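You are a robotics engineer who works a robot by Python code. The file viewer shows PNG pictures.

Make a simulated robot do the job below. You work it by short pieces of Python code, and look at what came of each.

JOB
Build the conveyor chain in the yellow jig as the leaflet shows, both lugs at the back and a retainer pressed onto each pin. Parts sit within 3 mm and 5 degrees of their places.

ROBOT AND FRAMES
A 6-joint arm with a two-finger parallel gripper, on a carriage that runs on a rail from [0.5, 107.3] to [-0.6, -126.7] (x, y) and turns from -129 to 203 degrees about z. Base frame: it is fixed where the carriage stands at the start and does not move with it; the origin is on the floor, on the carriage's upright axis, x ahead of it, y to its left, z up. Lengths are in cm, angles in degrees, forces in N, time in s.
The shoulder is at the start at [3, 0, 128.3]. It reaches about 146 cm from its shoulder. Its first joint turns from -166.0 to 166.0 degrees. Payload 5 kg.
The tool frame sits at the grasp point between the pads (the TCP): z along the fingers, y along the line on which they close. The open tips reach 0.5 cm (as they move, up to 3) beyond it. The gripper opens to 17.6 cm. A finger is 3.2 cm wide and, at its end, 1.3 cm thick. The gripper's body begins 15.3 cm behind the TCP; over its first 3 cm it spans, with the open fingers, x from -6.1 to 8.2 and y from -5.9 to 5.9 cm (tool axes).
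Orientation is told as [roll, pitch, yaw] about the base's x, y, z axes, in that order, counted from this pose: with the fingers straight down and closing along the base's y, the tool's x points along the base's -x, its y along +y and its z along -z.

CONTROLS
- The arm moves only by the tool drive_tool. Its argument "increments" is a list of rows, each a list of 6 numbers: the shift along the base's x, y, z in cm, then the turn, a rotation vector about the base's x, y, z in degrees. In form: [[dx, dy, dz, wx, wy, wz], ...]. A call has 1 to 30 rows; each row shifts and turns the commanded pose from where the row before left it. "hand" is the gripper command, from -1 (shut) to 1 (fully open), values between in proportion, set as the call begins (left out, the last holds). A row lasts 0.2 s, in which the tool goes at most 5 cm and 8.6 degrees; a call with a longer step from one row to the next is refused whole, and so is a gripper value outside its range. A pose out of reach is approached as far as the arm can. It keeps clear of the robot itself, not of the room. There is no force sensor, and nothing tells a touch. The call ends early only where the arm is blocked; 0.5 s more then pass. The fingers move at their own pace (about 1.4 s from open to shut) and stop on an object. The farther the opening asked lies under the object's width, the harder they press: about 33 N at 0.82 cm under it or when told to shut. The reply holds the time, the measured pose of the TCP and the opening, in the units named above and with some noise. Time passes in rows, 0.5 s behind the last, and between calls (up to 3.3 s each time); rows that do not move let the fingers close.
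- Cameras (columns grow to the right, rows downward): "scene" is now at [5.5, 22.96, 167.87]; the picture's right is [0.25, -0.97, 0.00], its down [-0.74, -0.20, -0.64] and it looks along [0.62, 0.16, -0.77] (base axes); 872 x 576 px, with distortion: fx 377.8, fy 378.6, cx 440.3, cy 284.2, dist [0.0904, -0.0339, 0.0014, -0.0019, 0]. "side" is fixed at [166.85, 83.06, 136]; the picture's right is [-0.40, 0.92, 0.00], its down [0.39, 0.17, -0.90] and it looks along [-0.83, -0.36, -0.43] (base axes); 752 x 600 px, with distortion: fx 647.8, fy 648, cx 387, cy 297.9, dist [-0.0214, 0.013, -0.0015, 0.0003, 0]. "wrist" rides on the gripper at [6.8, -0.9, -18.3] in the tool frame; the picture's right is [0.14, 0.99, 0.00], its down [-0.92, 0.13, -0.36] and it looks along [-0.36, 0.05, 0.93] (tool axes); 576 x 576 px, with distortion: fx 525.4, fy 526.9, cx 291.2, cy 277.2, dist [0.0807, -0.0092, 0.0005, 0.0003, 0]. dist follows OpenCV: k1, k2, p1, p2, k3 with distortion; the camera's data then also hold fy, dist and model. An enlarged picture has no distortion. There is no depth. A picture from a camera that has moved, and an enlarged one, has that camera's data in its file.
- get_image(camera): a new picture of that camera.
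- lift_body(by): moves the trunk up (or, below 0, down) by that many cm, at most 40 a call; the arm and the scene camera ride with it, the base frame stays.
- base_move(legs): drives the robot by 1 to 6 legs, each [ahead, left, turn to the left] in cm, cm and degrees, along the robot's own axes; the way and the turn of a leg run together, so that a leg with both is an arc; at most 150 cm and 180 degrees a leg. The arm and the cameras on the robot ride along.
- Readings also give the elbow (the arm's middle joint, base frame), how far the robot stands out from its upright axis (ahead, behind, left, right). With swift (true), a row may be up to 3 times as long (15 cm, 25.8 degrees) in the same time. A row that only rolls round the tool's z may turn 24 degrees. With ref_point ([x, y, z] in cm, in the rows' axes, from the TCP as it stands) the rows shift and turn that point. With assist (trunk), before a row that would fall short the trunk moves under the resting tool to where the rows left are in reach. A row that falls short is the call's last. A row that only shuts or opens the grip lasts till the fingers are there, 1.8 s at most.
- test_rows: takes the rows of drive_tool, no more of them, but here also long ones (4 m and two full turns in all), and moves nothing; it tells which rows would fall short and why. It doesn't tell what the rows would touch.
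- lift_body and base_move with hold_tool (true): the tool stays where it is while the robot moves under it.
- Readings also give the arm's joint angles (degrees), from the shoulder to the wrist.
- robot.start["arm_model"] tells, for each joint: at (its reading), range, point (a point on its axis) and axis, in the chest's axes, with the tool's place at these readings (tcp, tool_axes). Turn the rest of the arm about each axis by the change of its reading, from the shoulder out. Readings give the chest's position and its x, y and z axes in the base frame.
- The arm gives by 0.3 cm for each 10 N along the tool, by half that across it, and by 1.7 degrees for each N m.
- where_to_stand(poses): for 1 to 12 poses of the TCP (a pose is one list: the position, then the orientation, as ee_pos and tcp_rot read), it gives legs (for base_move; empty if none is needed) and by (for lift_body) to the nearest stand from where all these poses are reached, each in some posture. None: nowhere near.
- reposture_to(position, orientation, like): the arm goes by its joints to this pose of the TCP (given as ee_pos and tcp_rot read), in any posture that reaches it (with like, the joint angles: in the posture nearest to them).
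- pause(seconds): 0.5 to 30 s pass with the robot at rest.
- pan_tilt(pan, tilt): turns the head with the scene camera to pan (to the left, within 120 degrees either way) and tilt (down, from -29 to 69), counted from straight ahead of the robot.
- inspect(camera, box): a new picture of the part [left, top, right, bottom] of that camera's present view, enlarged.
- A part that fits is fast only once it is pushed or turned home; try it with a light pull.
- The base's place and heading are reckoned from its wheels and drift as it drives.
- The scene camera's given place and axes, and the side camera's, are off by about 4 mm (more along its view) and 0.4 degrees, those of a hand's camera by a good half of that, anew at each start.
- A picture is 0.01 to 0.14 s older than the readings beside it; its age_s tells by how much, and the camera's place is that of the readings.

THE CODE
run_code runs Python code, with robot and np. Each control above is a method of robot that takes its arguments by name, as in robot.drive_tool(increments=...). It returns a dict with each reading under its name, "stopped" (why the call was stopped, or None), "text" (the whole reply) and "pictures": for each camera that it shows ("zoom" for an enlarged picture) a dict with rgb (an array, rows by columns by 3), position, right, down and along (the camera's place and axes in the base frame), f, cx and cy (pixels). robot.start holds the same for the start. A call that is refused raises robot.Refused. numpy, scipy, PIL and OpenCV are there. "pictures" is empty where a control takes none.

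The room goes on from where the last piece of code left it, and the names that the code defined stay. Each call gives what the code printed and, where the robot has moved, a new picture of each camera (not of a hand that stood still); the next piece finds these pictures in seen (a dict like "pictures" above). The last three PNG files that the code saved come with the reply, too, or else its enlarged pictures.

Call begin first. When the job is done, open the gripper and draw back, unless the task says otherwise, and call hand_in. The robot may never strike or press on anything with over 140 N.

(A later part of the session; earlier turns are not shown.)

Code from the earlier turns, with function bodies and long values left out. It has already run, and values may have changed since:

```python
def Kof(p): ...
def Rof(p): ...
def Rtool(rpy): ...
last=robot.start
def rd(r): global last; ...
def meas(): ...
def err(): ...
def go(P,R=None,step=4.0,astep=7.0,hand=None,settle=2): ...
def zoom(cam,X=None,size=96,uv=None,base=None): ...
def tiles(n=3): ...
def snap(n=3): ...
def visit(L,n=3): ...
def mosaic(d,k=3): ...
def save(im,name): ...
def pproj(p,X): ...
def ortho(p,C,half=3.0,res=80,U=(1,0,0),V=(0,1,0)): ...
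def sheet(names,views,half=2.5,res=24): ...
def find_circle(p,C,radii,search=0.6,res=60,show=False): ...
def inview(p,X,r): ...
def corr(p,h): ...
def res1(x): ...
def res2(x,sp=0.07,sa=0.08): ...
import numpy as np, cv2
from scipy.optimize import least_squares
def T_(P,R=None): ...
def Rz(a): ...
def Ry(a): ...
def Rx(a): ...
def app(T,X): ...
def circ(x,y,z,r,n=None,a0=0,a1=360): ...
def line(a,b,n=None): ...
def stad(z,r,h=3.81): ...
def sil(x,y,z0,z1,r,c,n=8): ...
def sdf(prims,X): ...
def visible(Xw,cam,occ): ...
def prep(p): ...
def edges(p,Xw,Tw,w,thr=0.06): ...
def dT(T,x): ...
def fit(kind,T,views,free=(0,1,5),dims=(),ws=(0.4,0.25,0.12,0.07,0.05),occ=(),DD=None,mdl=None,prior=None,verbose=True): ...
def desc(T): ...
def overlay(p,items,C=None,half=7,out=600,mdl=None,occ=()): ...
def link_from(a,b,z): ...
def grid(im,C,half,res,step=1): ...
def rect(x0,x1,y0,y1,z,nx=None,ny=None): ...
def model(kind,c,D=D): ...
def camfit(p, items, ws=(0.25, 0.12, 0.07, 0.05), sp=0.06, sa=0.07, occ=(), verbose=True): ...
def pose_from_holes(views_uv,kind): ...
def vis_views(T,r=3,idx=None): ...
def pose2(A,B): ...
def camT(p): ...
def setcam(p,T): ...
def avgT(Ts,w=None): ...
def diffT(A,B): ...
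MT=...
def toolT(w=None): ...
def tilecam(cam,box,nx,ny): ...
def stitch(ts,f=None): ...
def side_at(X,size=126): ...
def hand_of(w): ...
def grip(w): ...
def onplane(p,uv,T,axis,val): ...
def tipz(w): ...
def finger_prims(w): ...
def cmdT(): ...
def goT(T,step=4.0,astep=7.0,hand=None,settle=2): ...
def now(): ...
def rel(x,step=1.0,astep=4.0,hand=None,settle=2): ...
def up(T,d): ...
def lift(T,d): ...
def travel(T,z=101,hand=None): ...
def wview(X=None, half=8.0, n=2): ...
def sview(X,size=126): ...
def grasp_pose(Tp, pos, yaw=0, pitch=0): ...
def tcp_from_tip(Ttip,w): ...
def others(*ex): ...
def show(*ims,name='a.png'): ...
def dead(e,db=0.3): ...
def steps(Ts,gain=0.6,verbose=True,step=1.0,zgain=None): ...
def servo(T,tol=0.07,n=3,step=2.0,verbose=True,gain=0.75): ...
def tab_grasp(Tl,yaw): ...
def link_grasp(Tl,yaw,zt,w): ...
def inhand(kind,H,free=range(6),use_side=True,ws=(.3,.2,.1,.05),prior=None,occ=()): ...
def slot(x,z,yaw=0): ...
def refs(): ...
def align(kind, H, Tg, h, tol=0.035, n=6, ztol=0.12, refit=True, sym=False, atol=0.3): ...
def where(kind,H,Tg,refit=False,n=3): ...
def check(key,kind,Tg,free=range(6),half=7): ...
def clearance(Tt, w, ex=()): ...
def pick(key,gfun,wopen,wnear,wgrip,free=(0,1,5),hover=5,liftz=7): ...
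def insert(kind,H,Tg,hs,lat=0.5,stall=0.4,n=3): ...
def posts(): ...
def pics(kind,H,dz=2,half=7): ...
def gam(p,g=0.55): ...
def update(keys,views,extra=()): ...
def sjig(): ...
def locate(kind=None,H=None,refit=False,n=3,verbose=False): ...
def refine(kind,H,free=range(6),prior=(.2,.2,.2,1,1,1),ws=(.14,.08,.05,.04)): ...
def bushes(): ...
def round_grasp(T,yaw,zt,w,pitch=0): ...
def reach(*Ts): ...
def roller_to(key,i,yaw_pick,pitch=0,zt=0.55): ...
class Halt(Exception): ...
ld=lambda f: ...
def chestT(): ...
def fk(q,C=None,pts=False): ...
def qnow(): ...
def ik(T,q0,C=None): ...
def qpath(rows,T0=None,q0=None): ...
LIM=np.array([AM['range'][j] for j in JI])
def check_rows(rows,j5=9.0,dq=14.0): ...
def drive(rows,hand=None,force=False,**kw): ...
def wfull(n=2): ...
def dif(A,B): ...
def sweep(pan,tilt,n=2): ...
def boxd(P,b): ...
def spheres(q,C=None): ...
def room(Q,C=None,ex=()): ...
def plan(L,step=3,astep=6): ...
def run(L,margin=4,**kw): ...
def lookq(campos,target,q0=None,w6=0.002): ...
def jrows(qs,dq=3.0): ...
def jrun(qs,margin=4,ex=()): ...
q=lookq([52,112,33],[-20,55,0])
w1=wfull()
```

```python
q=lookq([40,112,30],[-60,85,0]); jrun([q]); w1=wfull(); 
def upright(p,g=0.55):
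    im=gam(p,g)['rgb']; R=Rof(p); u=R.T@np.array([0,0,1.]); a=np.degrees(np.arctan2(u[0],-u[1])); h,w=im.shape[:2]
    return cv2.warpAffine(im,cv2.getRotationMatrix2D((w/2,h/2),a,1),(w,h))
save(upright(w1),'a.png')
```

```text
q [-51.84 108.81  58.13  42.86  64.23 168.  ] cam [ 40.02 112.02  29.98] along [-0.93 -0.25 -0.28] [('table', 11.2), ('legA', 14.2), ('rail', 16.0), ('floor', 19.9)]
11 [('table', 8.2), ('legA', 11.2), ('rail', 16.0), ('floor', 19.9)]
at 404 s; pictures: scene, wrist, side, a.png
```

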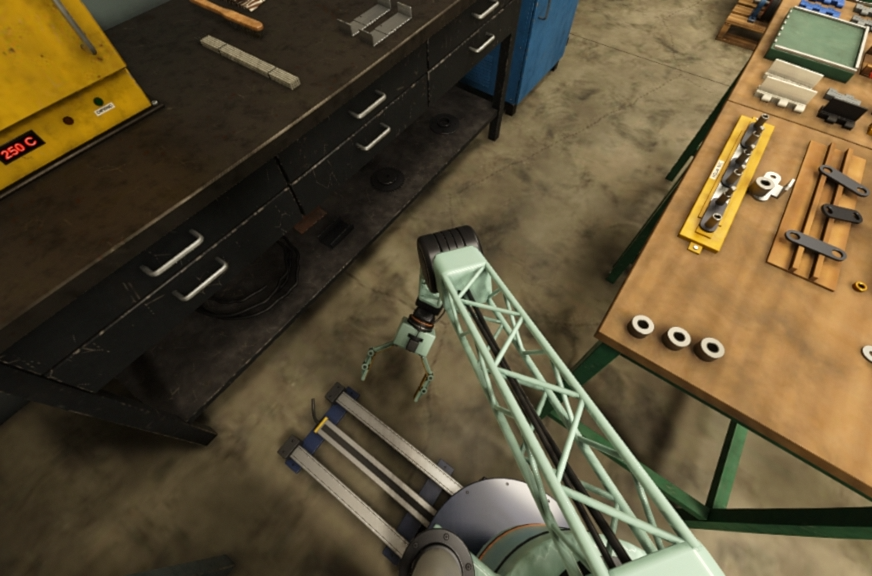

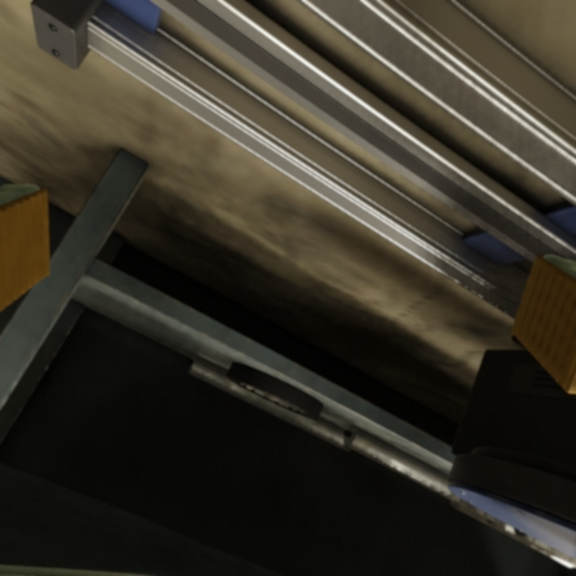

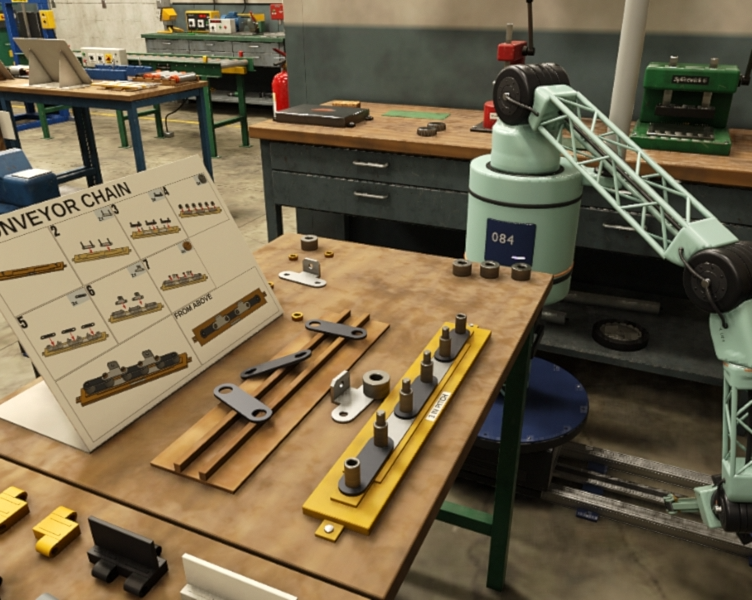

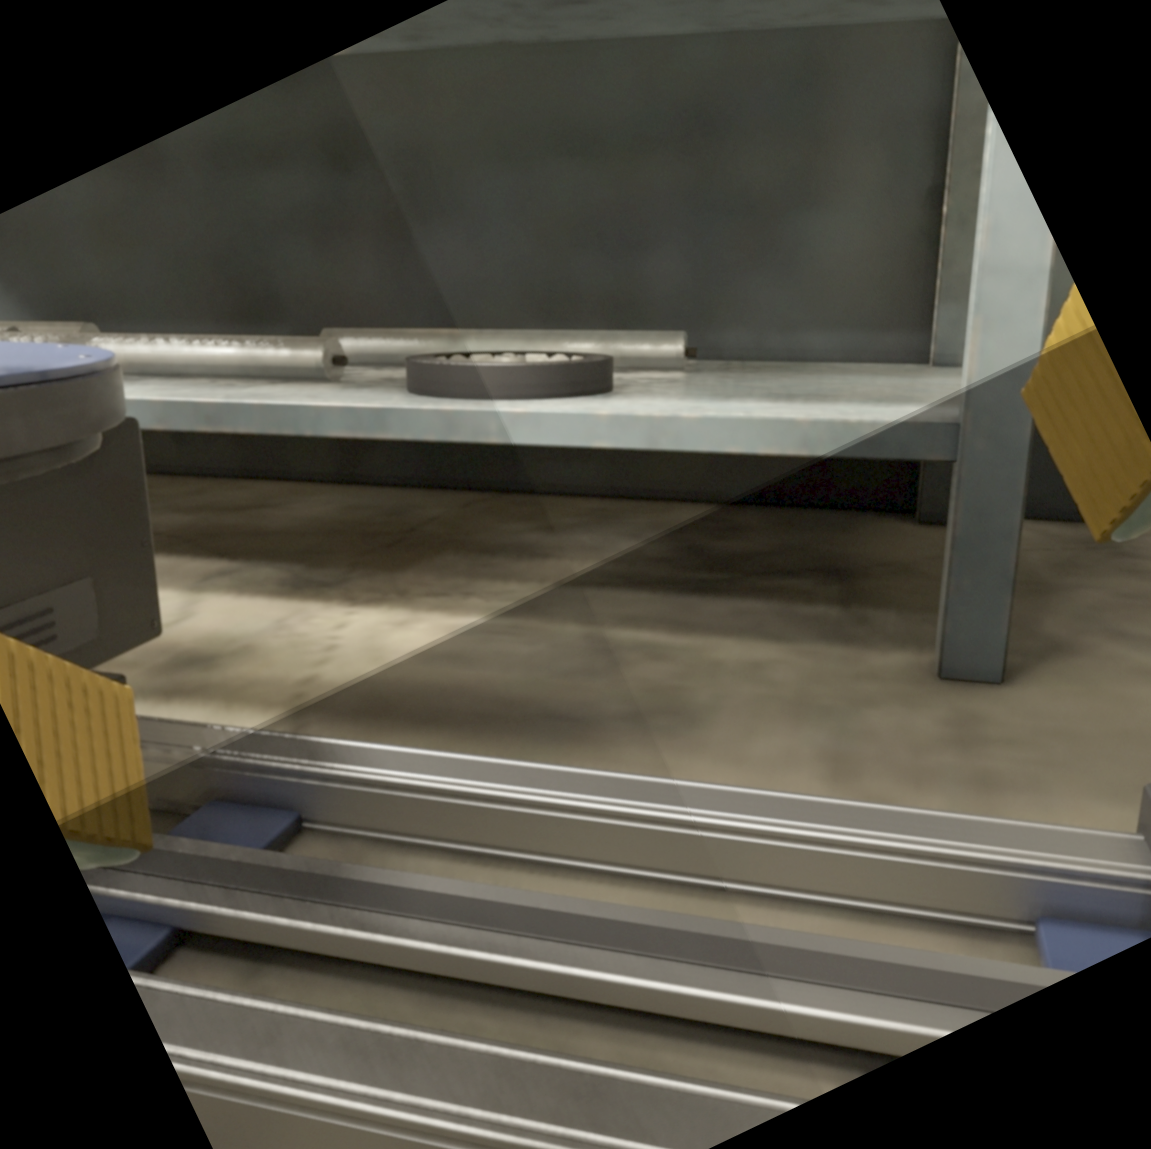

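```python
ims=[]
for cp,tg in[([35,116,32],[-50,170,0]),([45,118,32],[20,220,0]),([58,116,32],[130,210,0])]:
    q=lookq(cp,tg); jrun([q]); w1=wfull(); ims.append(upright(w1))
for i,n in enumerate('abc'): save(ims[i][150:1000],n+'.png')
```

```text
q [-58.05 104.46  72.48  97.43  52.09 168.  ] cam [ 35.03 116.01  31.98] along [-0.8   0.51 -0.3 ] [('black', 13.1), ('rail', 15.5), ('table', 16.5), ('legA', 19.8)]
19 [('table', 11.4), ('black', 13.1), ('legA', 14.5), ('rail', 14.5)]
q [-49.25 108.79  55.78 120.    46.88 168.  ] cam [ 55.67 118.42  31.07] along [-0.37  0.89 -0.28] [('black', 8.4), ('table', 9.6), ('legA', 12.6), ('floor', 20.1)]
12 [('black', 8.2), ('table', 9.6), ('legA', 12.6), ('rail', 14.8)]
q [-38.05 114.    19.47 120.    14.   168.  ] cam [ 89.42 113.63  43.2 ] along [ 0.22  0.87 -0.44] [('table', -0.3), ('legA', 2.9), ('black', 16.3), ('chain', 22.6)]
25 [('table', -0.3), ('legA', 2.9), ('black', 8.0), ('floor', 19.5)]
Traceback (most recent call last):
  File "code68", line 4, in <module>
    q=lookq(cp,tg); jrun([q]); w1=wfull(); ims.append(upright(w1))
                    ~~~~^^^^^
  File "code65", line 19, in jrun
    rows,Q=jrows(qs); rm=room(Q,ex=ex); print(len(rows),rm); assert rm[0][1]>margin
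                                                                    ^^^^^^^^^^^^^^^
AssertionError
at 414 s; pictures: scene, wrist, side, 1722_zoom.png, 1723_zoom.png, 1724_zoom.png
```

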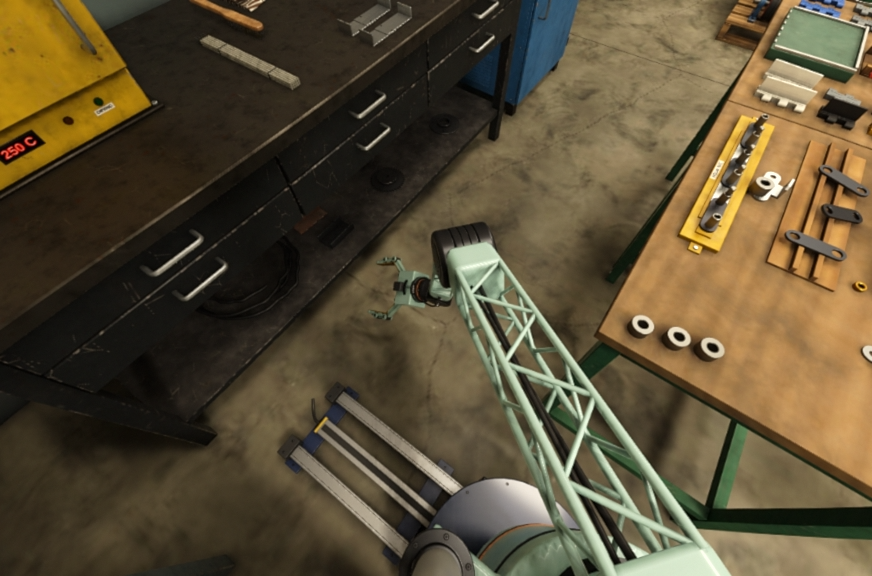

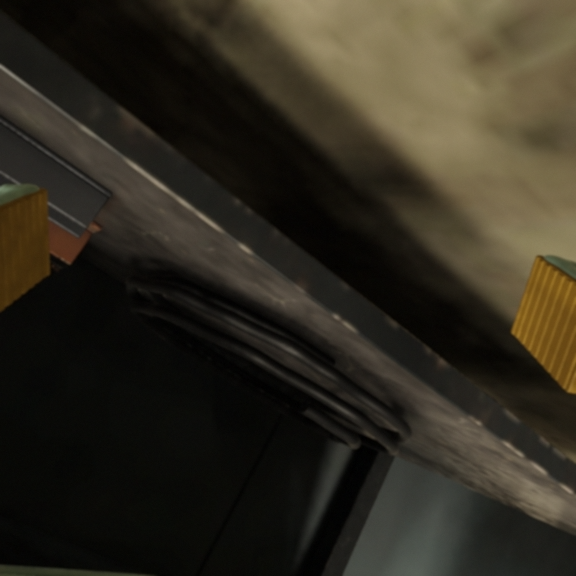

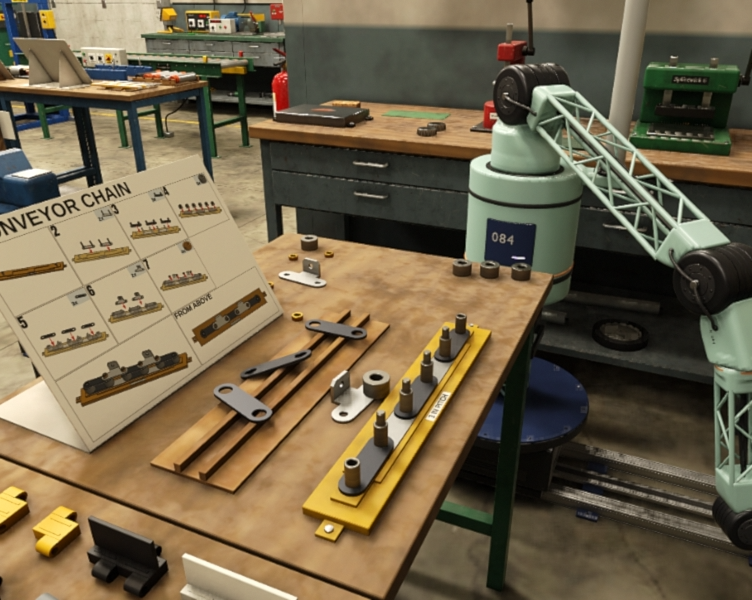

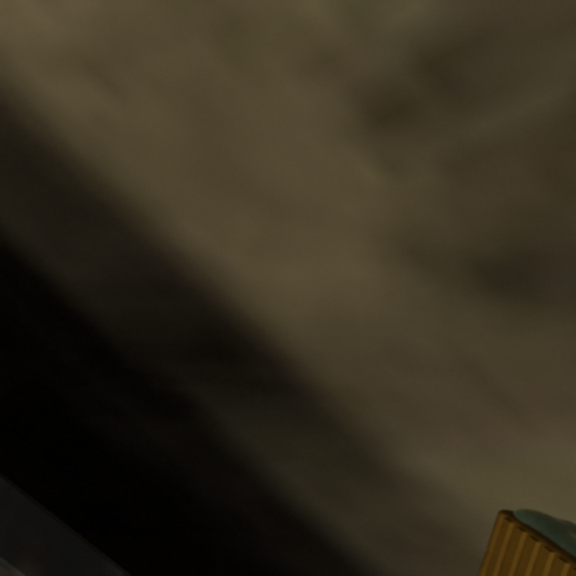

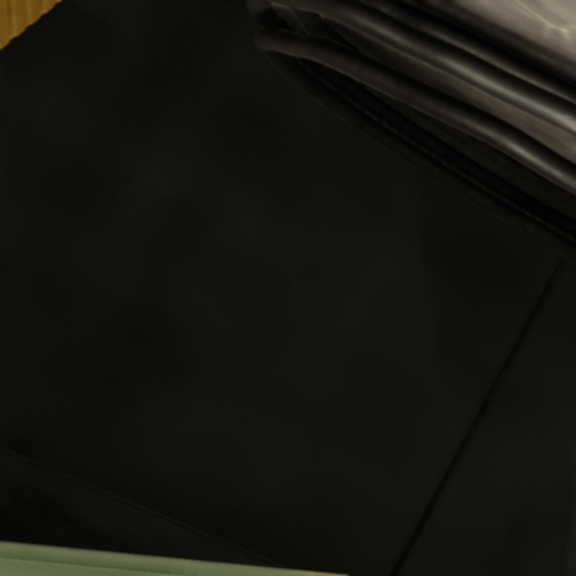

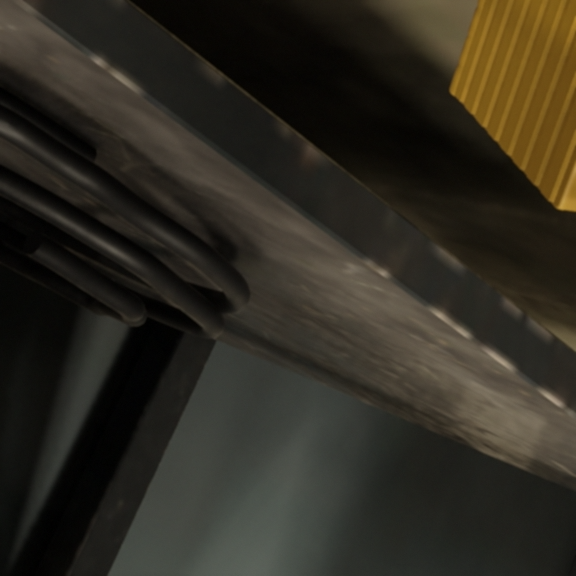

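```python
show(ims[0][200:950,100:1050],ims[1][200:950,100:1050])
qa,_=ik(T_([55,100,75],Rtool([0,0,-45])),[-45,55,100,0,25,90]); qb,_=ik(T_([55,98,108],Rtool([0,0,0])),[-45,30,100,0,45,45])
qc,_=ik(T_([50,10,125],Rtool([0,0,0])),[45,20,100,0,45,-45])
print(qa,qb,qc)
rows,Q=jrows([qa,qb,qc]); print(room(Q),np.abs(Q[:,4]).min())
```

```text
[-43.84  50.29 111.23  -0.    18.49  89.04] [-42.68  26.34 106.    -0.    47.65  42.88] [ 40.68  11.84 105.75  -0.    62.4  -40.48]
[('black', 7.3), ('table', 10.1), ('leaflet', 12.0), ('legA', 13.4)] 18.486119785953488
at 414 s; pictures: a.png
```

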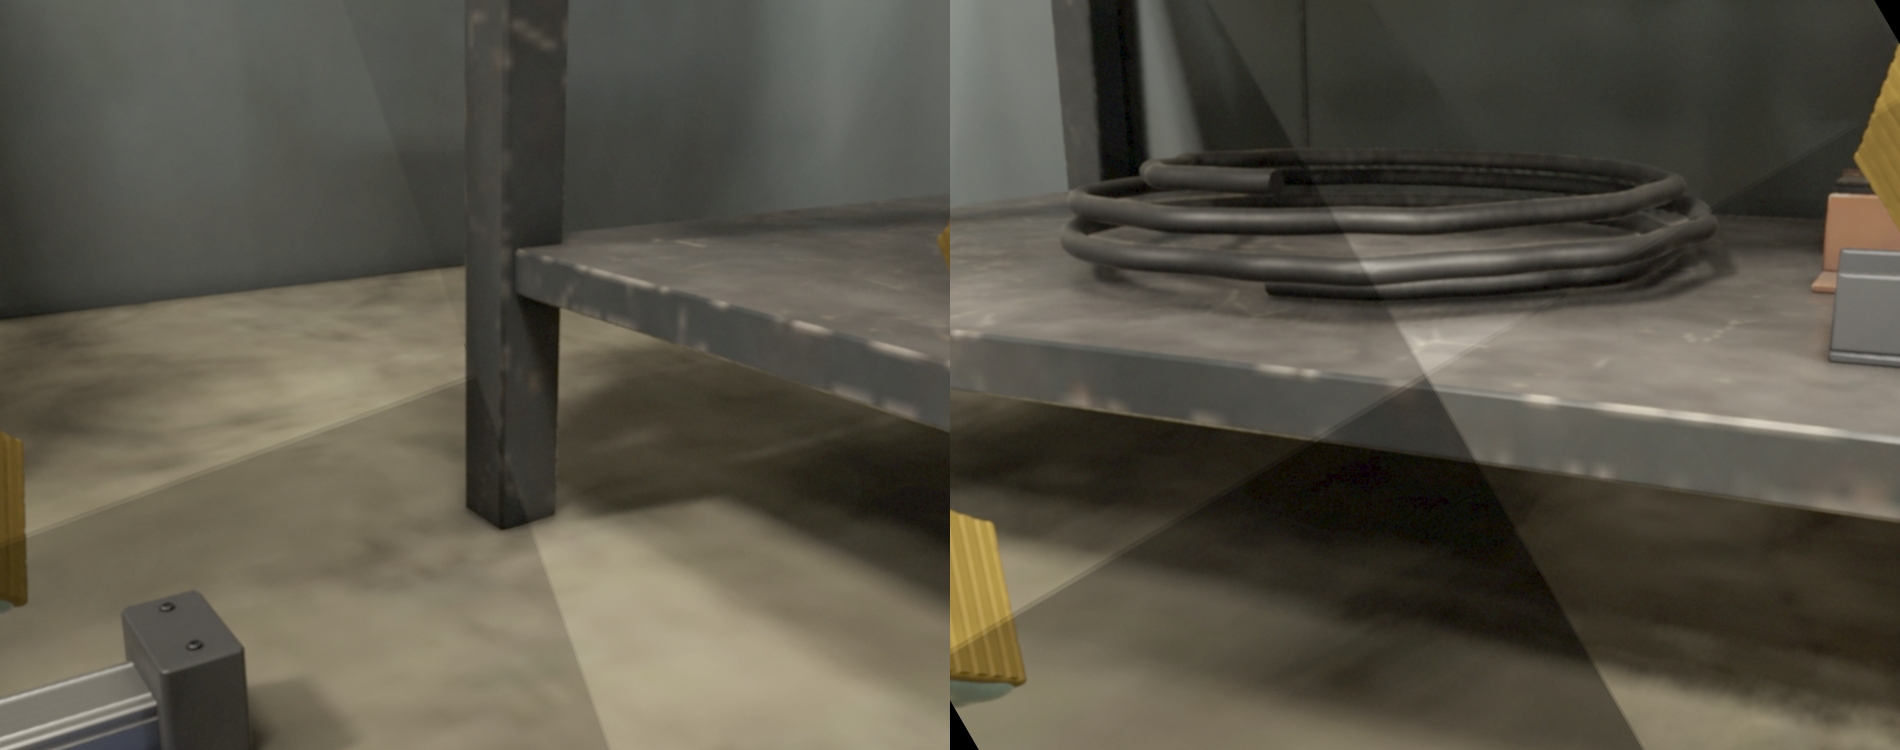

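```python
jrun([qa,qb,qc])
qd=np.array([80,25,105,0,48,-30.]); qe=np.array([80,80,80,0,40,-30.])
jrun([qd,qe])
q=lookq([14,-14,32],[-65,25,0]); jrun([q]); w1=wfull(); save(upright(w1),'a.png')
```

```text
112 [('black', 7.3), ('table', 10.1), ('leaflet', 12.0), ('legA', 13.4)]
Traceback (most recent call last):
  File "code70", line 2, in <module>
    jrun([qa,qb,qc])
    ~~~~^^^^^^^^^^^^
  File "code65", line 22, in jrun
    if 'every row is in reach' not in t: raise Halt(t)
                                         ^^^^^^^^^^^^^
Halt: would fall short: row 26 (row 26: the arm would meet the robot's body; short by 2.0 cm and 3.0 degrees; another posture of the arm reaches the last pose; with assist the robot looks for a place from which the rows are in reach)
at 420 s; pictures: scene, wrist, side
```

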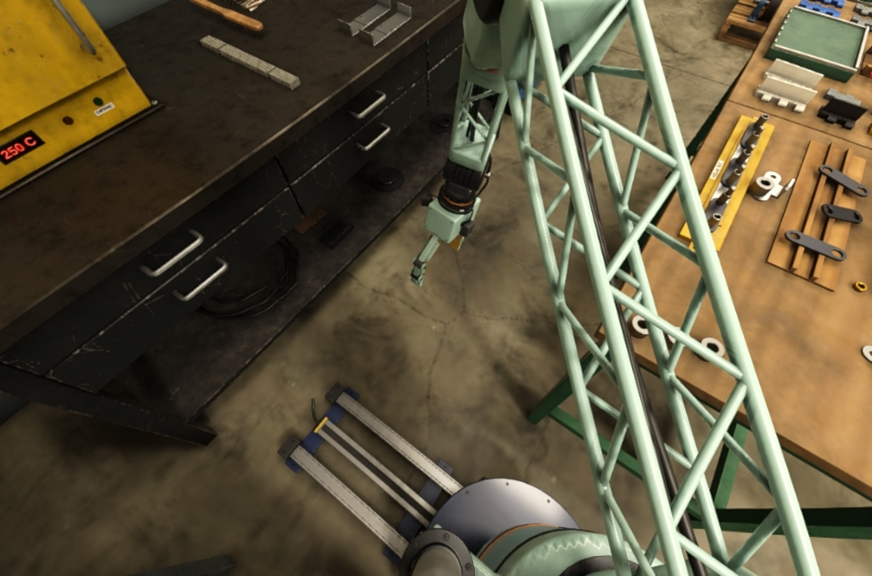

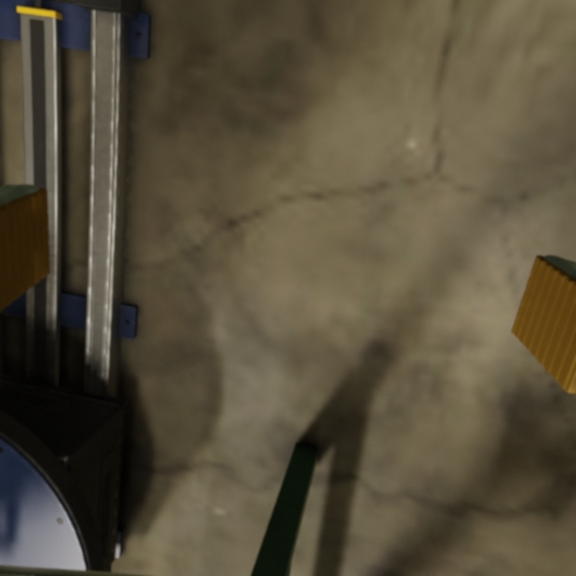

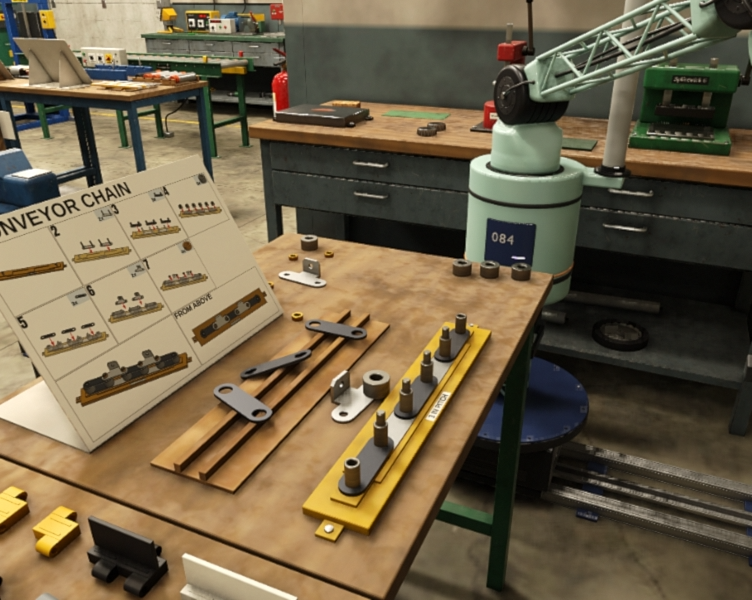

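```python
drive([[0]*6]*2); print(qnow())
jrun([qa,np.array([-38,36,95,0,49,40.]),np.array([-10,26,100,0,54,10.]),qc])
qd=np.array([80,25,105,0,48,-30.]); qe=np.array([80,80,80,0,40,-30.])
jrun([qd,qe])
q=lookq([14,-14,32],[-65,25,0]); jrun([q]); w1=wfull(); save(upright(w1),'a.png')
```

```text
[-45.   65.   97.2  30.1  25.7 108.7]
81 [('leaflet', 8.2), ('chain', 16.9), ('table', 22.4), ('legA', 24.0)]
64 [('vise', 20.2), ('legB', 26.6), ('table', 28.9), ('leaflet', 30.8)]
q [ 79.74 114.    44.48 -27.79  81.4  102.52] cam [ 13.96 -13.89  32.23] along [-0.84  0.41 -0.34] [('rail', 8.6), ('floor', 15.6), ('table', 17.8), ('legB', 18.6)]
45 [('rail', 8.6), ('floor', 15.6), ('table', 17.8), ('legB', 18.6)]
at 465 s; pictures: scene, wrist, side, a.png
```

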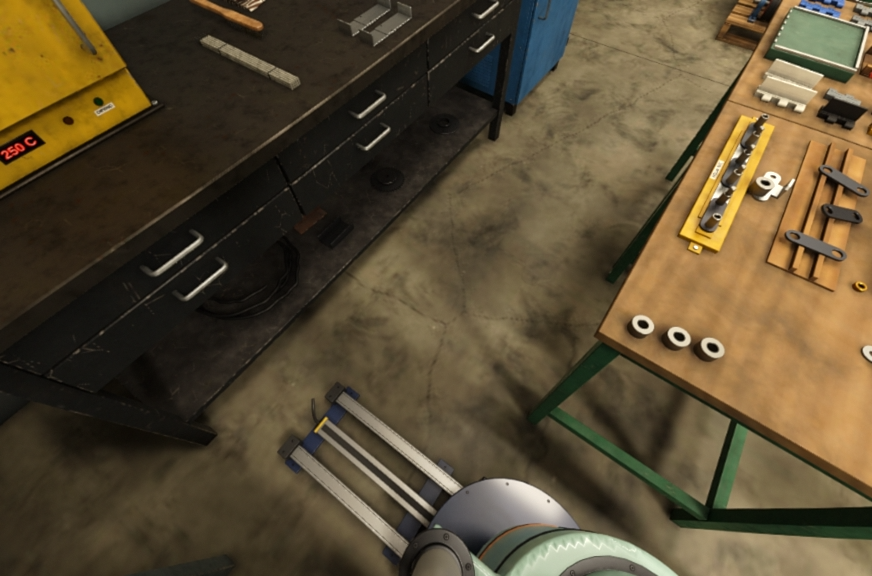

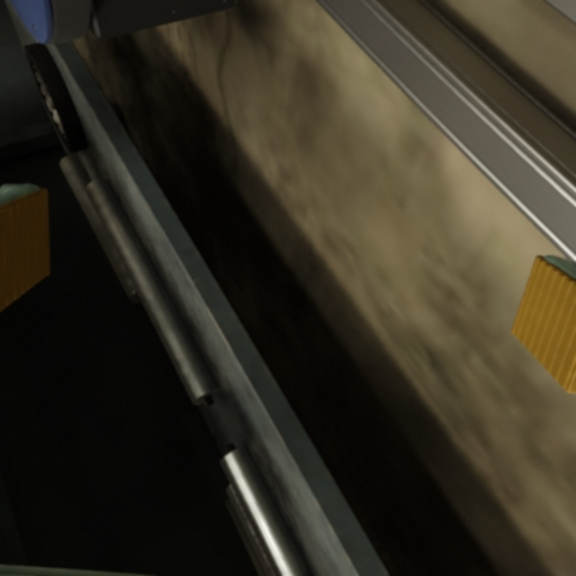

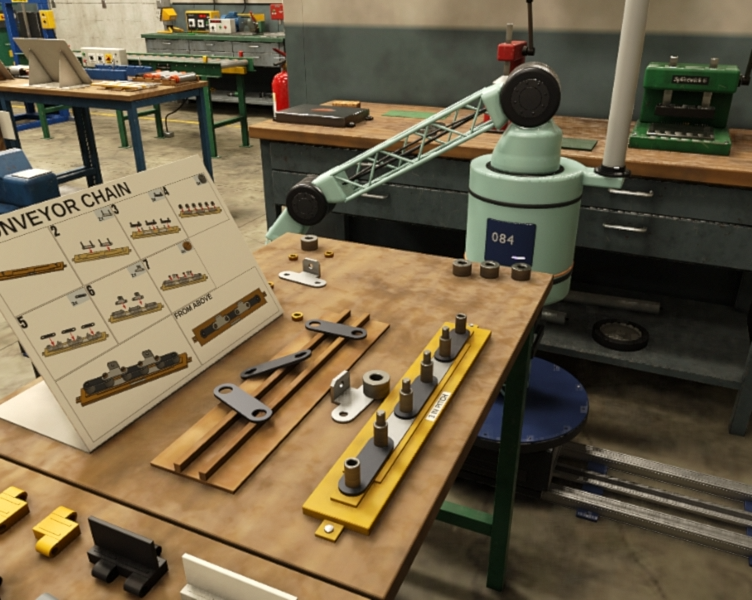

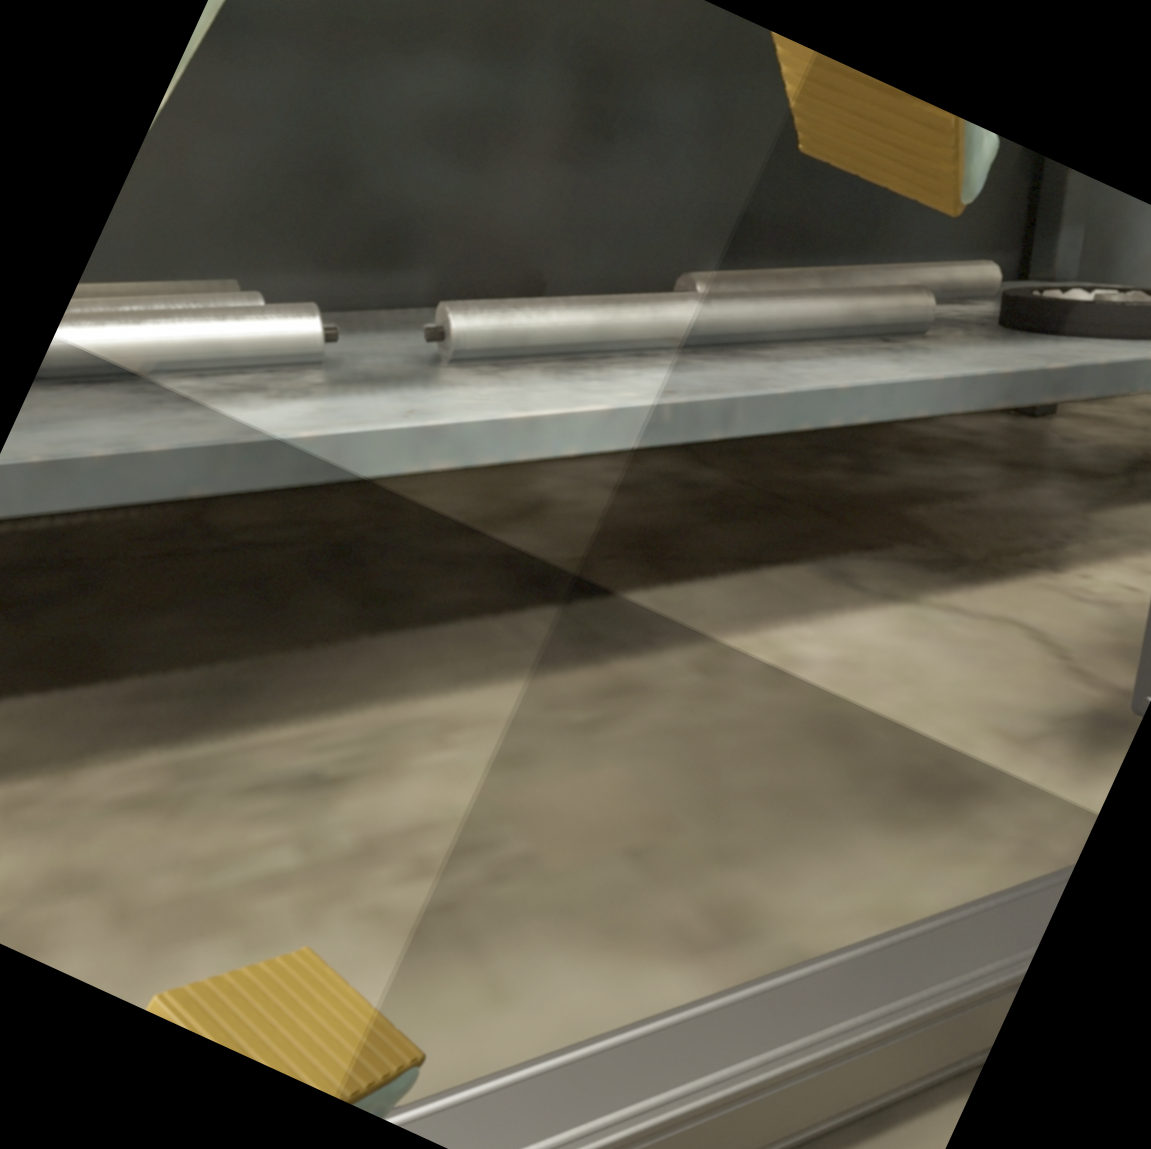

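```python
ims=[]
for cp,tg in[([0,-6,32],[-4,50,2]),([14,-18,33],[-65,-35,0])]:
    q=lookq(cp,tg); jrun([q]); w1=wfull(); ims.append(upright(w1))
save(ims[0],'a.png'); save(ims[1],'b.png')
```

```text
q [102.15 114.    57.62   7.25  73.24  86.46] cam [ 0.01 -6.02 31.98] along [-0.06  0.88 -0.47] [('rail', 5.1), ('floor', 12.1), ('back', 16.3), ('press', 30.9)]
15 [('rail', 5.1), ('floor', 12.1), ('back', 16.3), ('table', 19.2)]
q [ 74.2  113.48  44.19 -55.24  72.77  90.32] cam [ 14.01 -18.01  33.01] along [-0.91 -0.19 -0.38] [('rail', 8.7), ('table', 12.5), ('legB', 13.3), ('floor', 15.7)]
21 [('rail', 4.5), ('floor', 11.5), ('table', 12.5), ('legB', 13.3)]
at 474 s; pictures: scene, wrist, side, a.png, b.png
```

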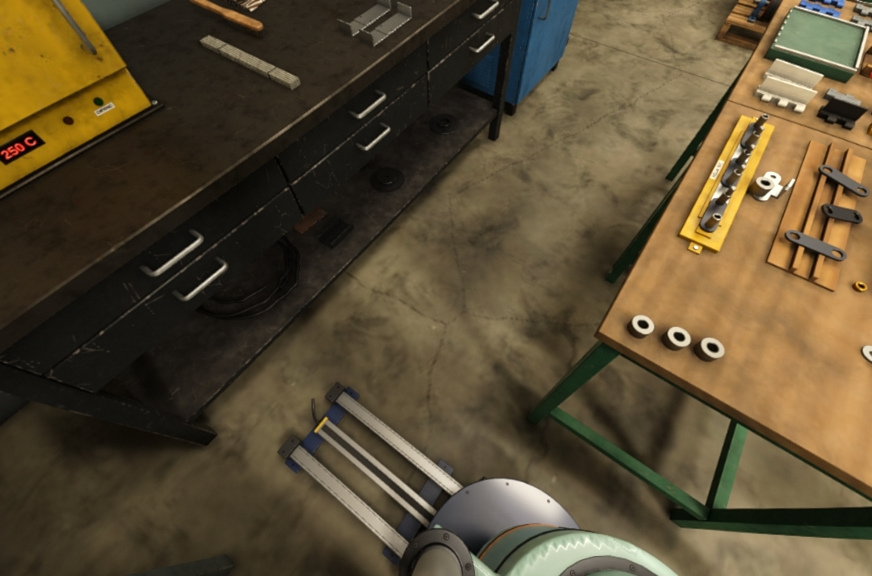

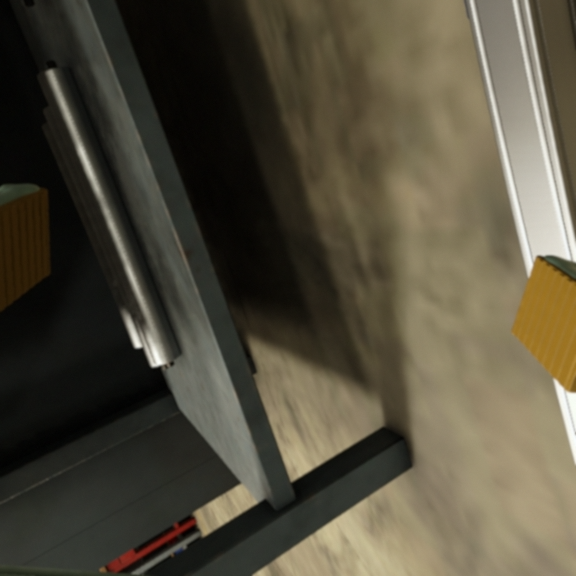

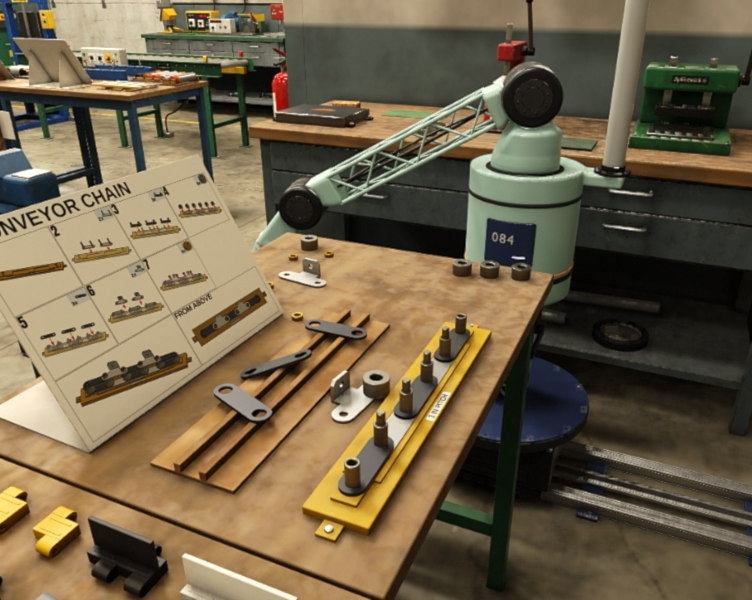

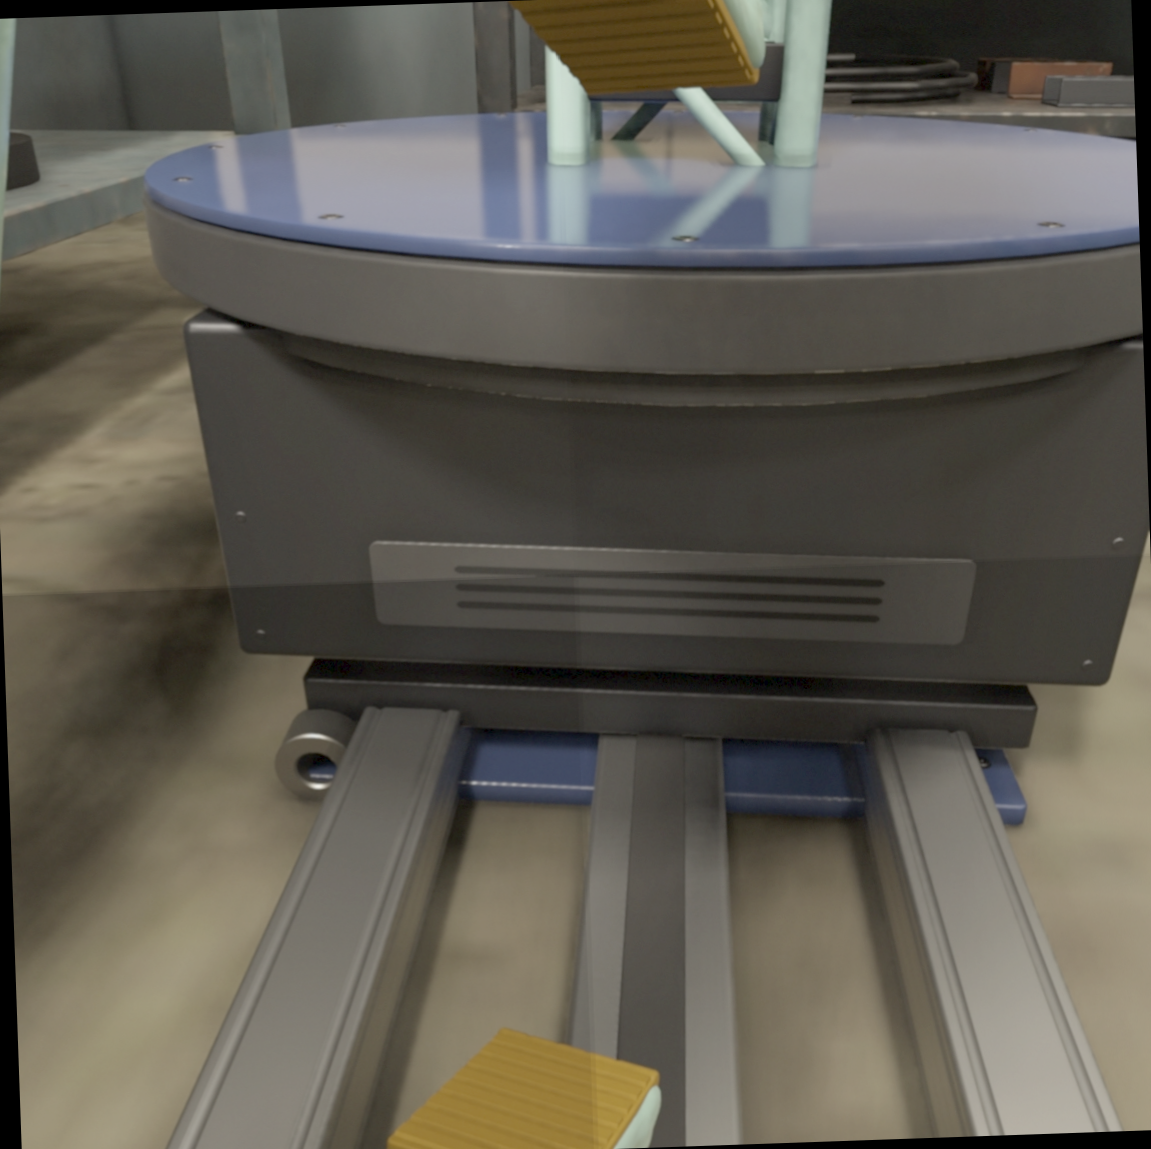

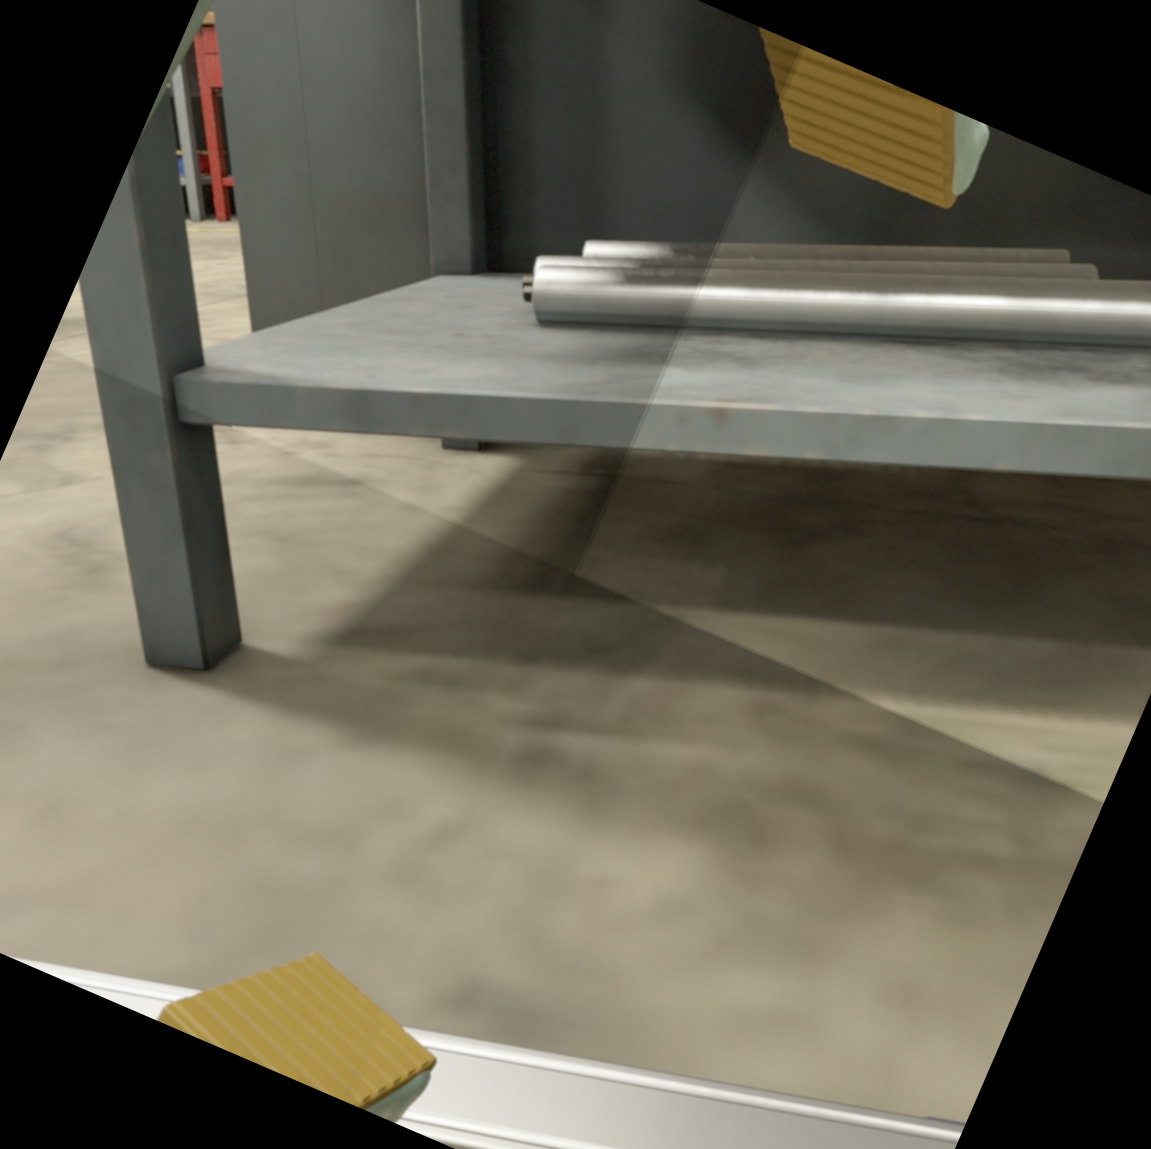

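```python
jrun([np.array([86,95,65,-20,50,20.]),np.array([95,72,85,0,28,-90.])])
print(last['ee_pos'],last['tcp_rot'])
r=rd(robot.base_move(legs=[[0,42,0]])); cmdP,cmdR=meas(); print(r['text'])
rd(robot.pan_tilt(pan=-105,tilt=68))
w1=wfull(); save(gam(w1,0.7)['rgb'],'a.png')
```

```text
61 [('rail', 8.8), ('table', 13.1), ('legB', 14.1), ('floor', 15.8)]
[-3.6, -32.49, 54.42] [4.9, 0.2, -4.8]
time_s: 490.3
ee_pos: [-4.58, 8.91, 54.4]
tcp_rot: [4.9, 0.1, -5.8]
grip_width: 17.62
joint angles: [94.9, 71.9, 0.0, 85.2, -0.4, 27.8, -89.4]
elbow: [-2.57, 28.65, 129.13]
trunk travel left (down, up): [-10.1, 24.9]
robot x, y, heading: [0.43, 91.12, -0.8]
stands out: [24.7, 24.7, 39.8, 241.1]
chest position: [0.36, 91.24, 113.35]
chest axes: [[0.9999, -0.011, 0.0001], [0.011, 0.9999, 0.0], [-0.0001, 0.0, 1.0]]
head pan, tilt: [35.0, 60.0]
at 493 s; pictures: scene, wrist, side, a.png
```

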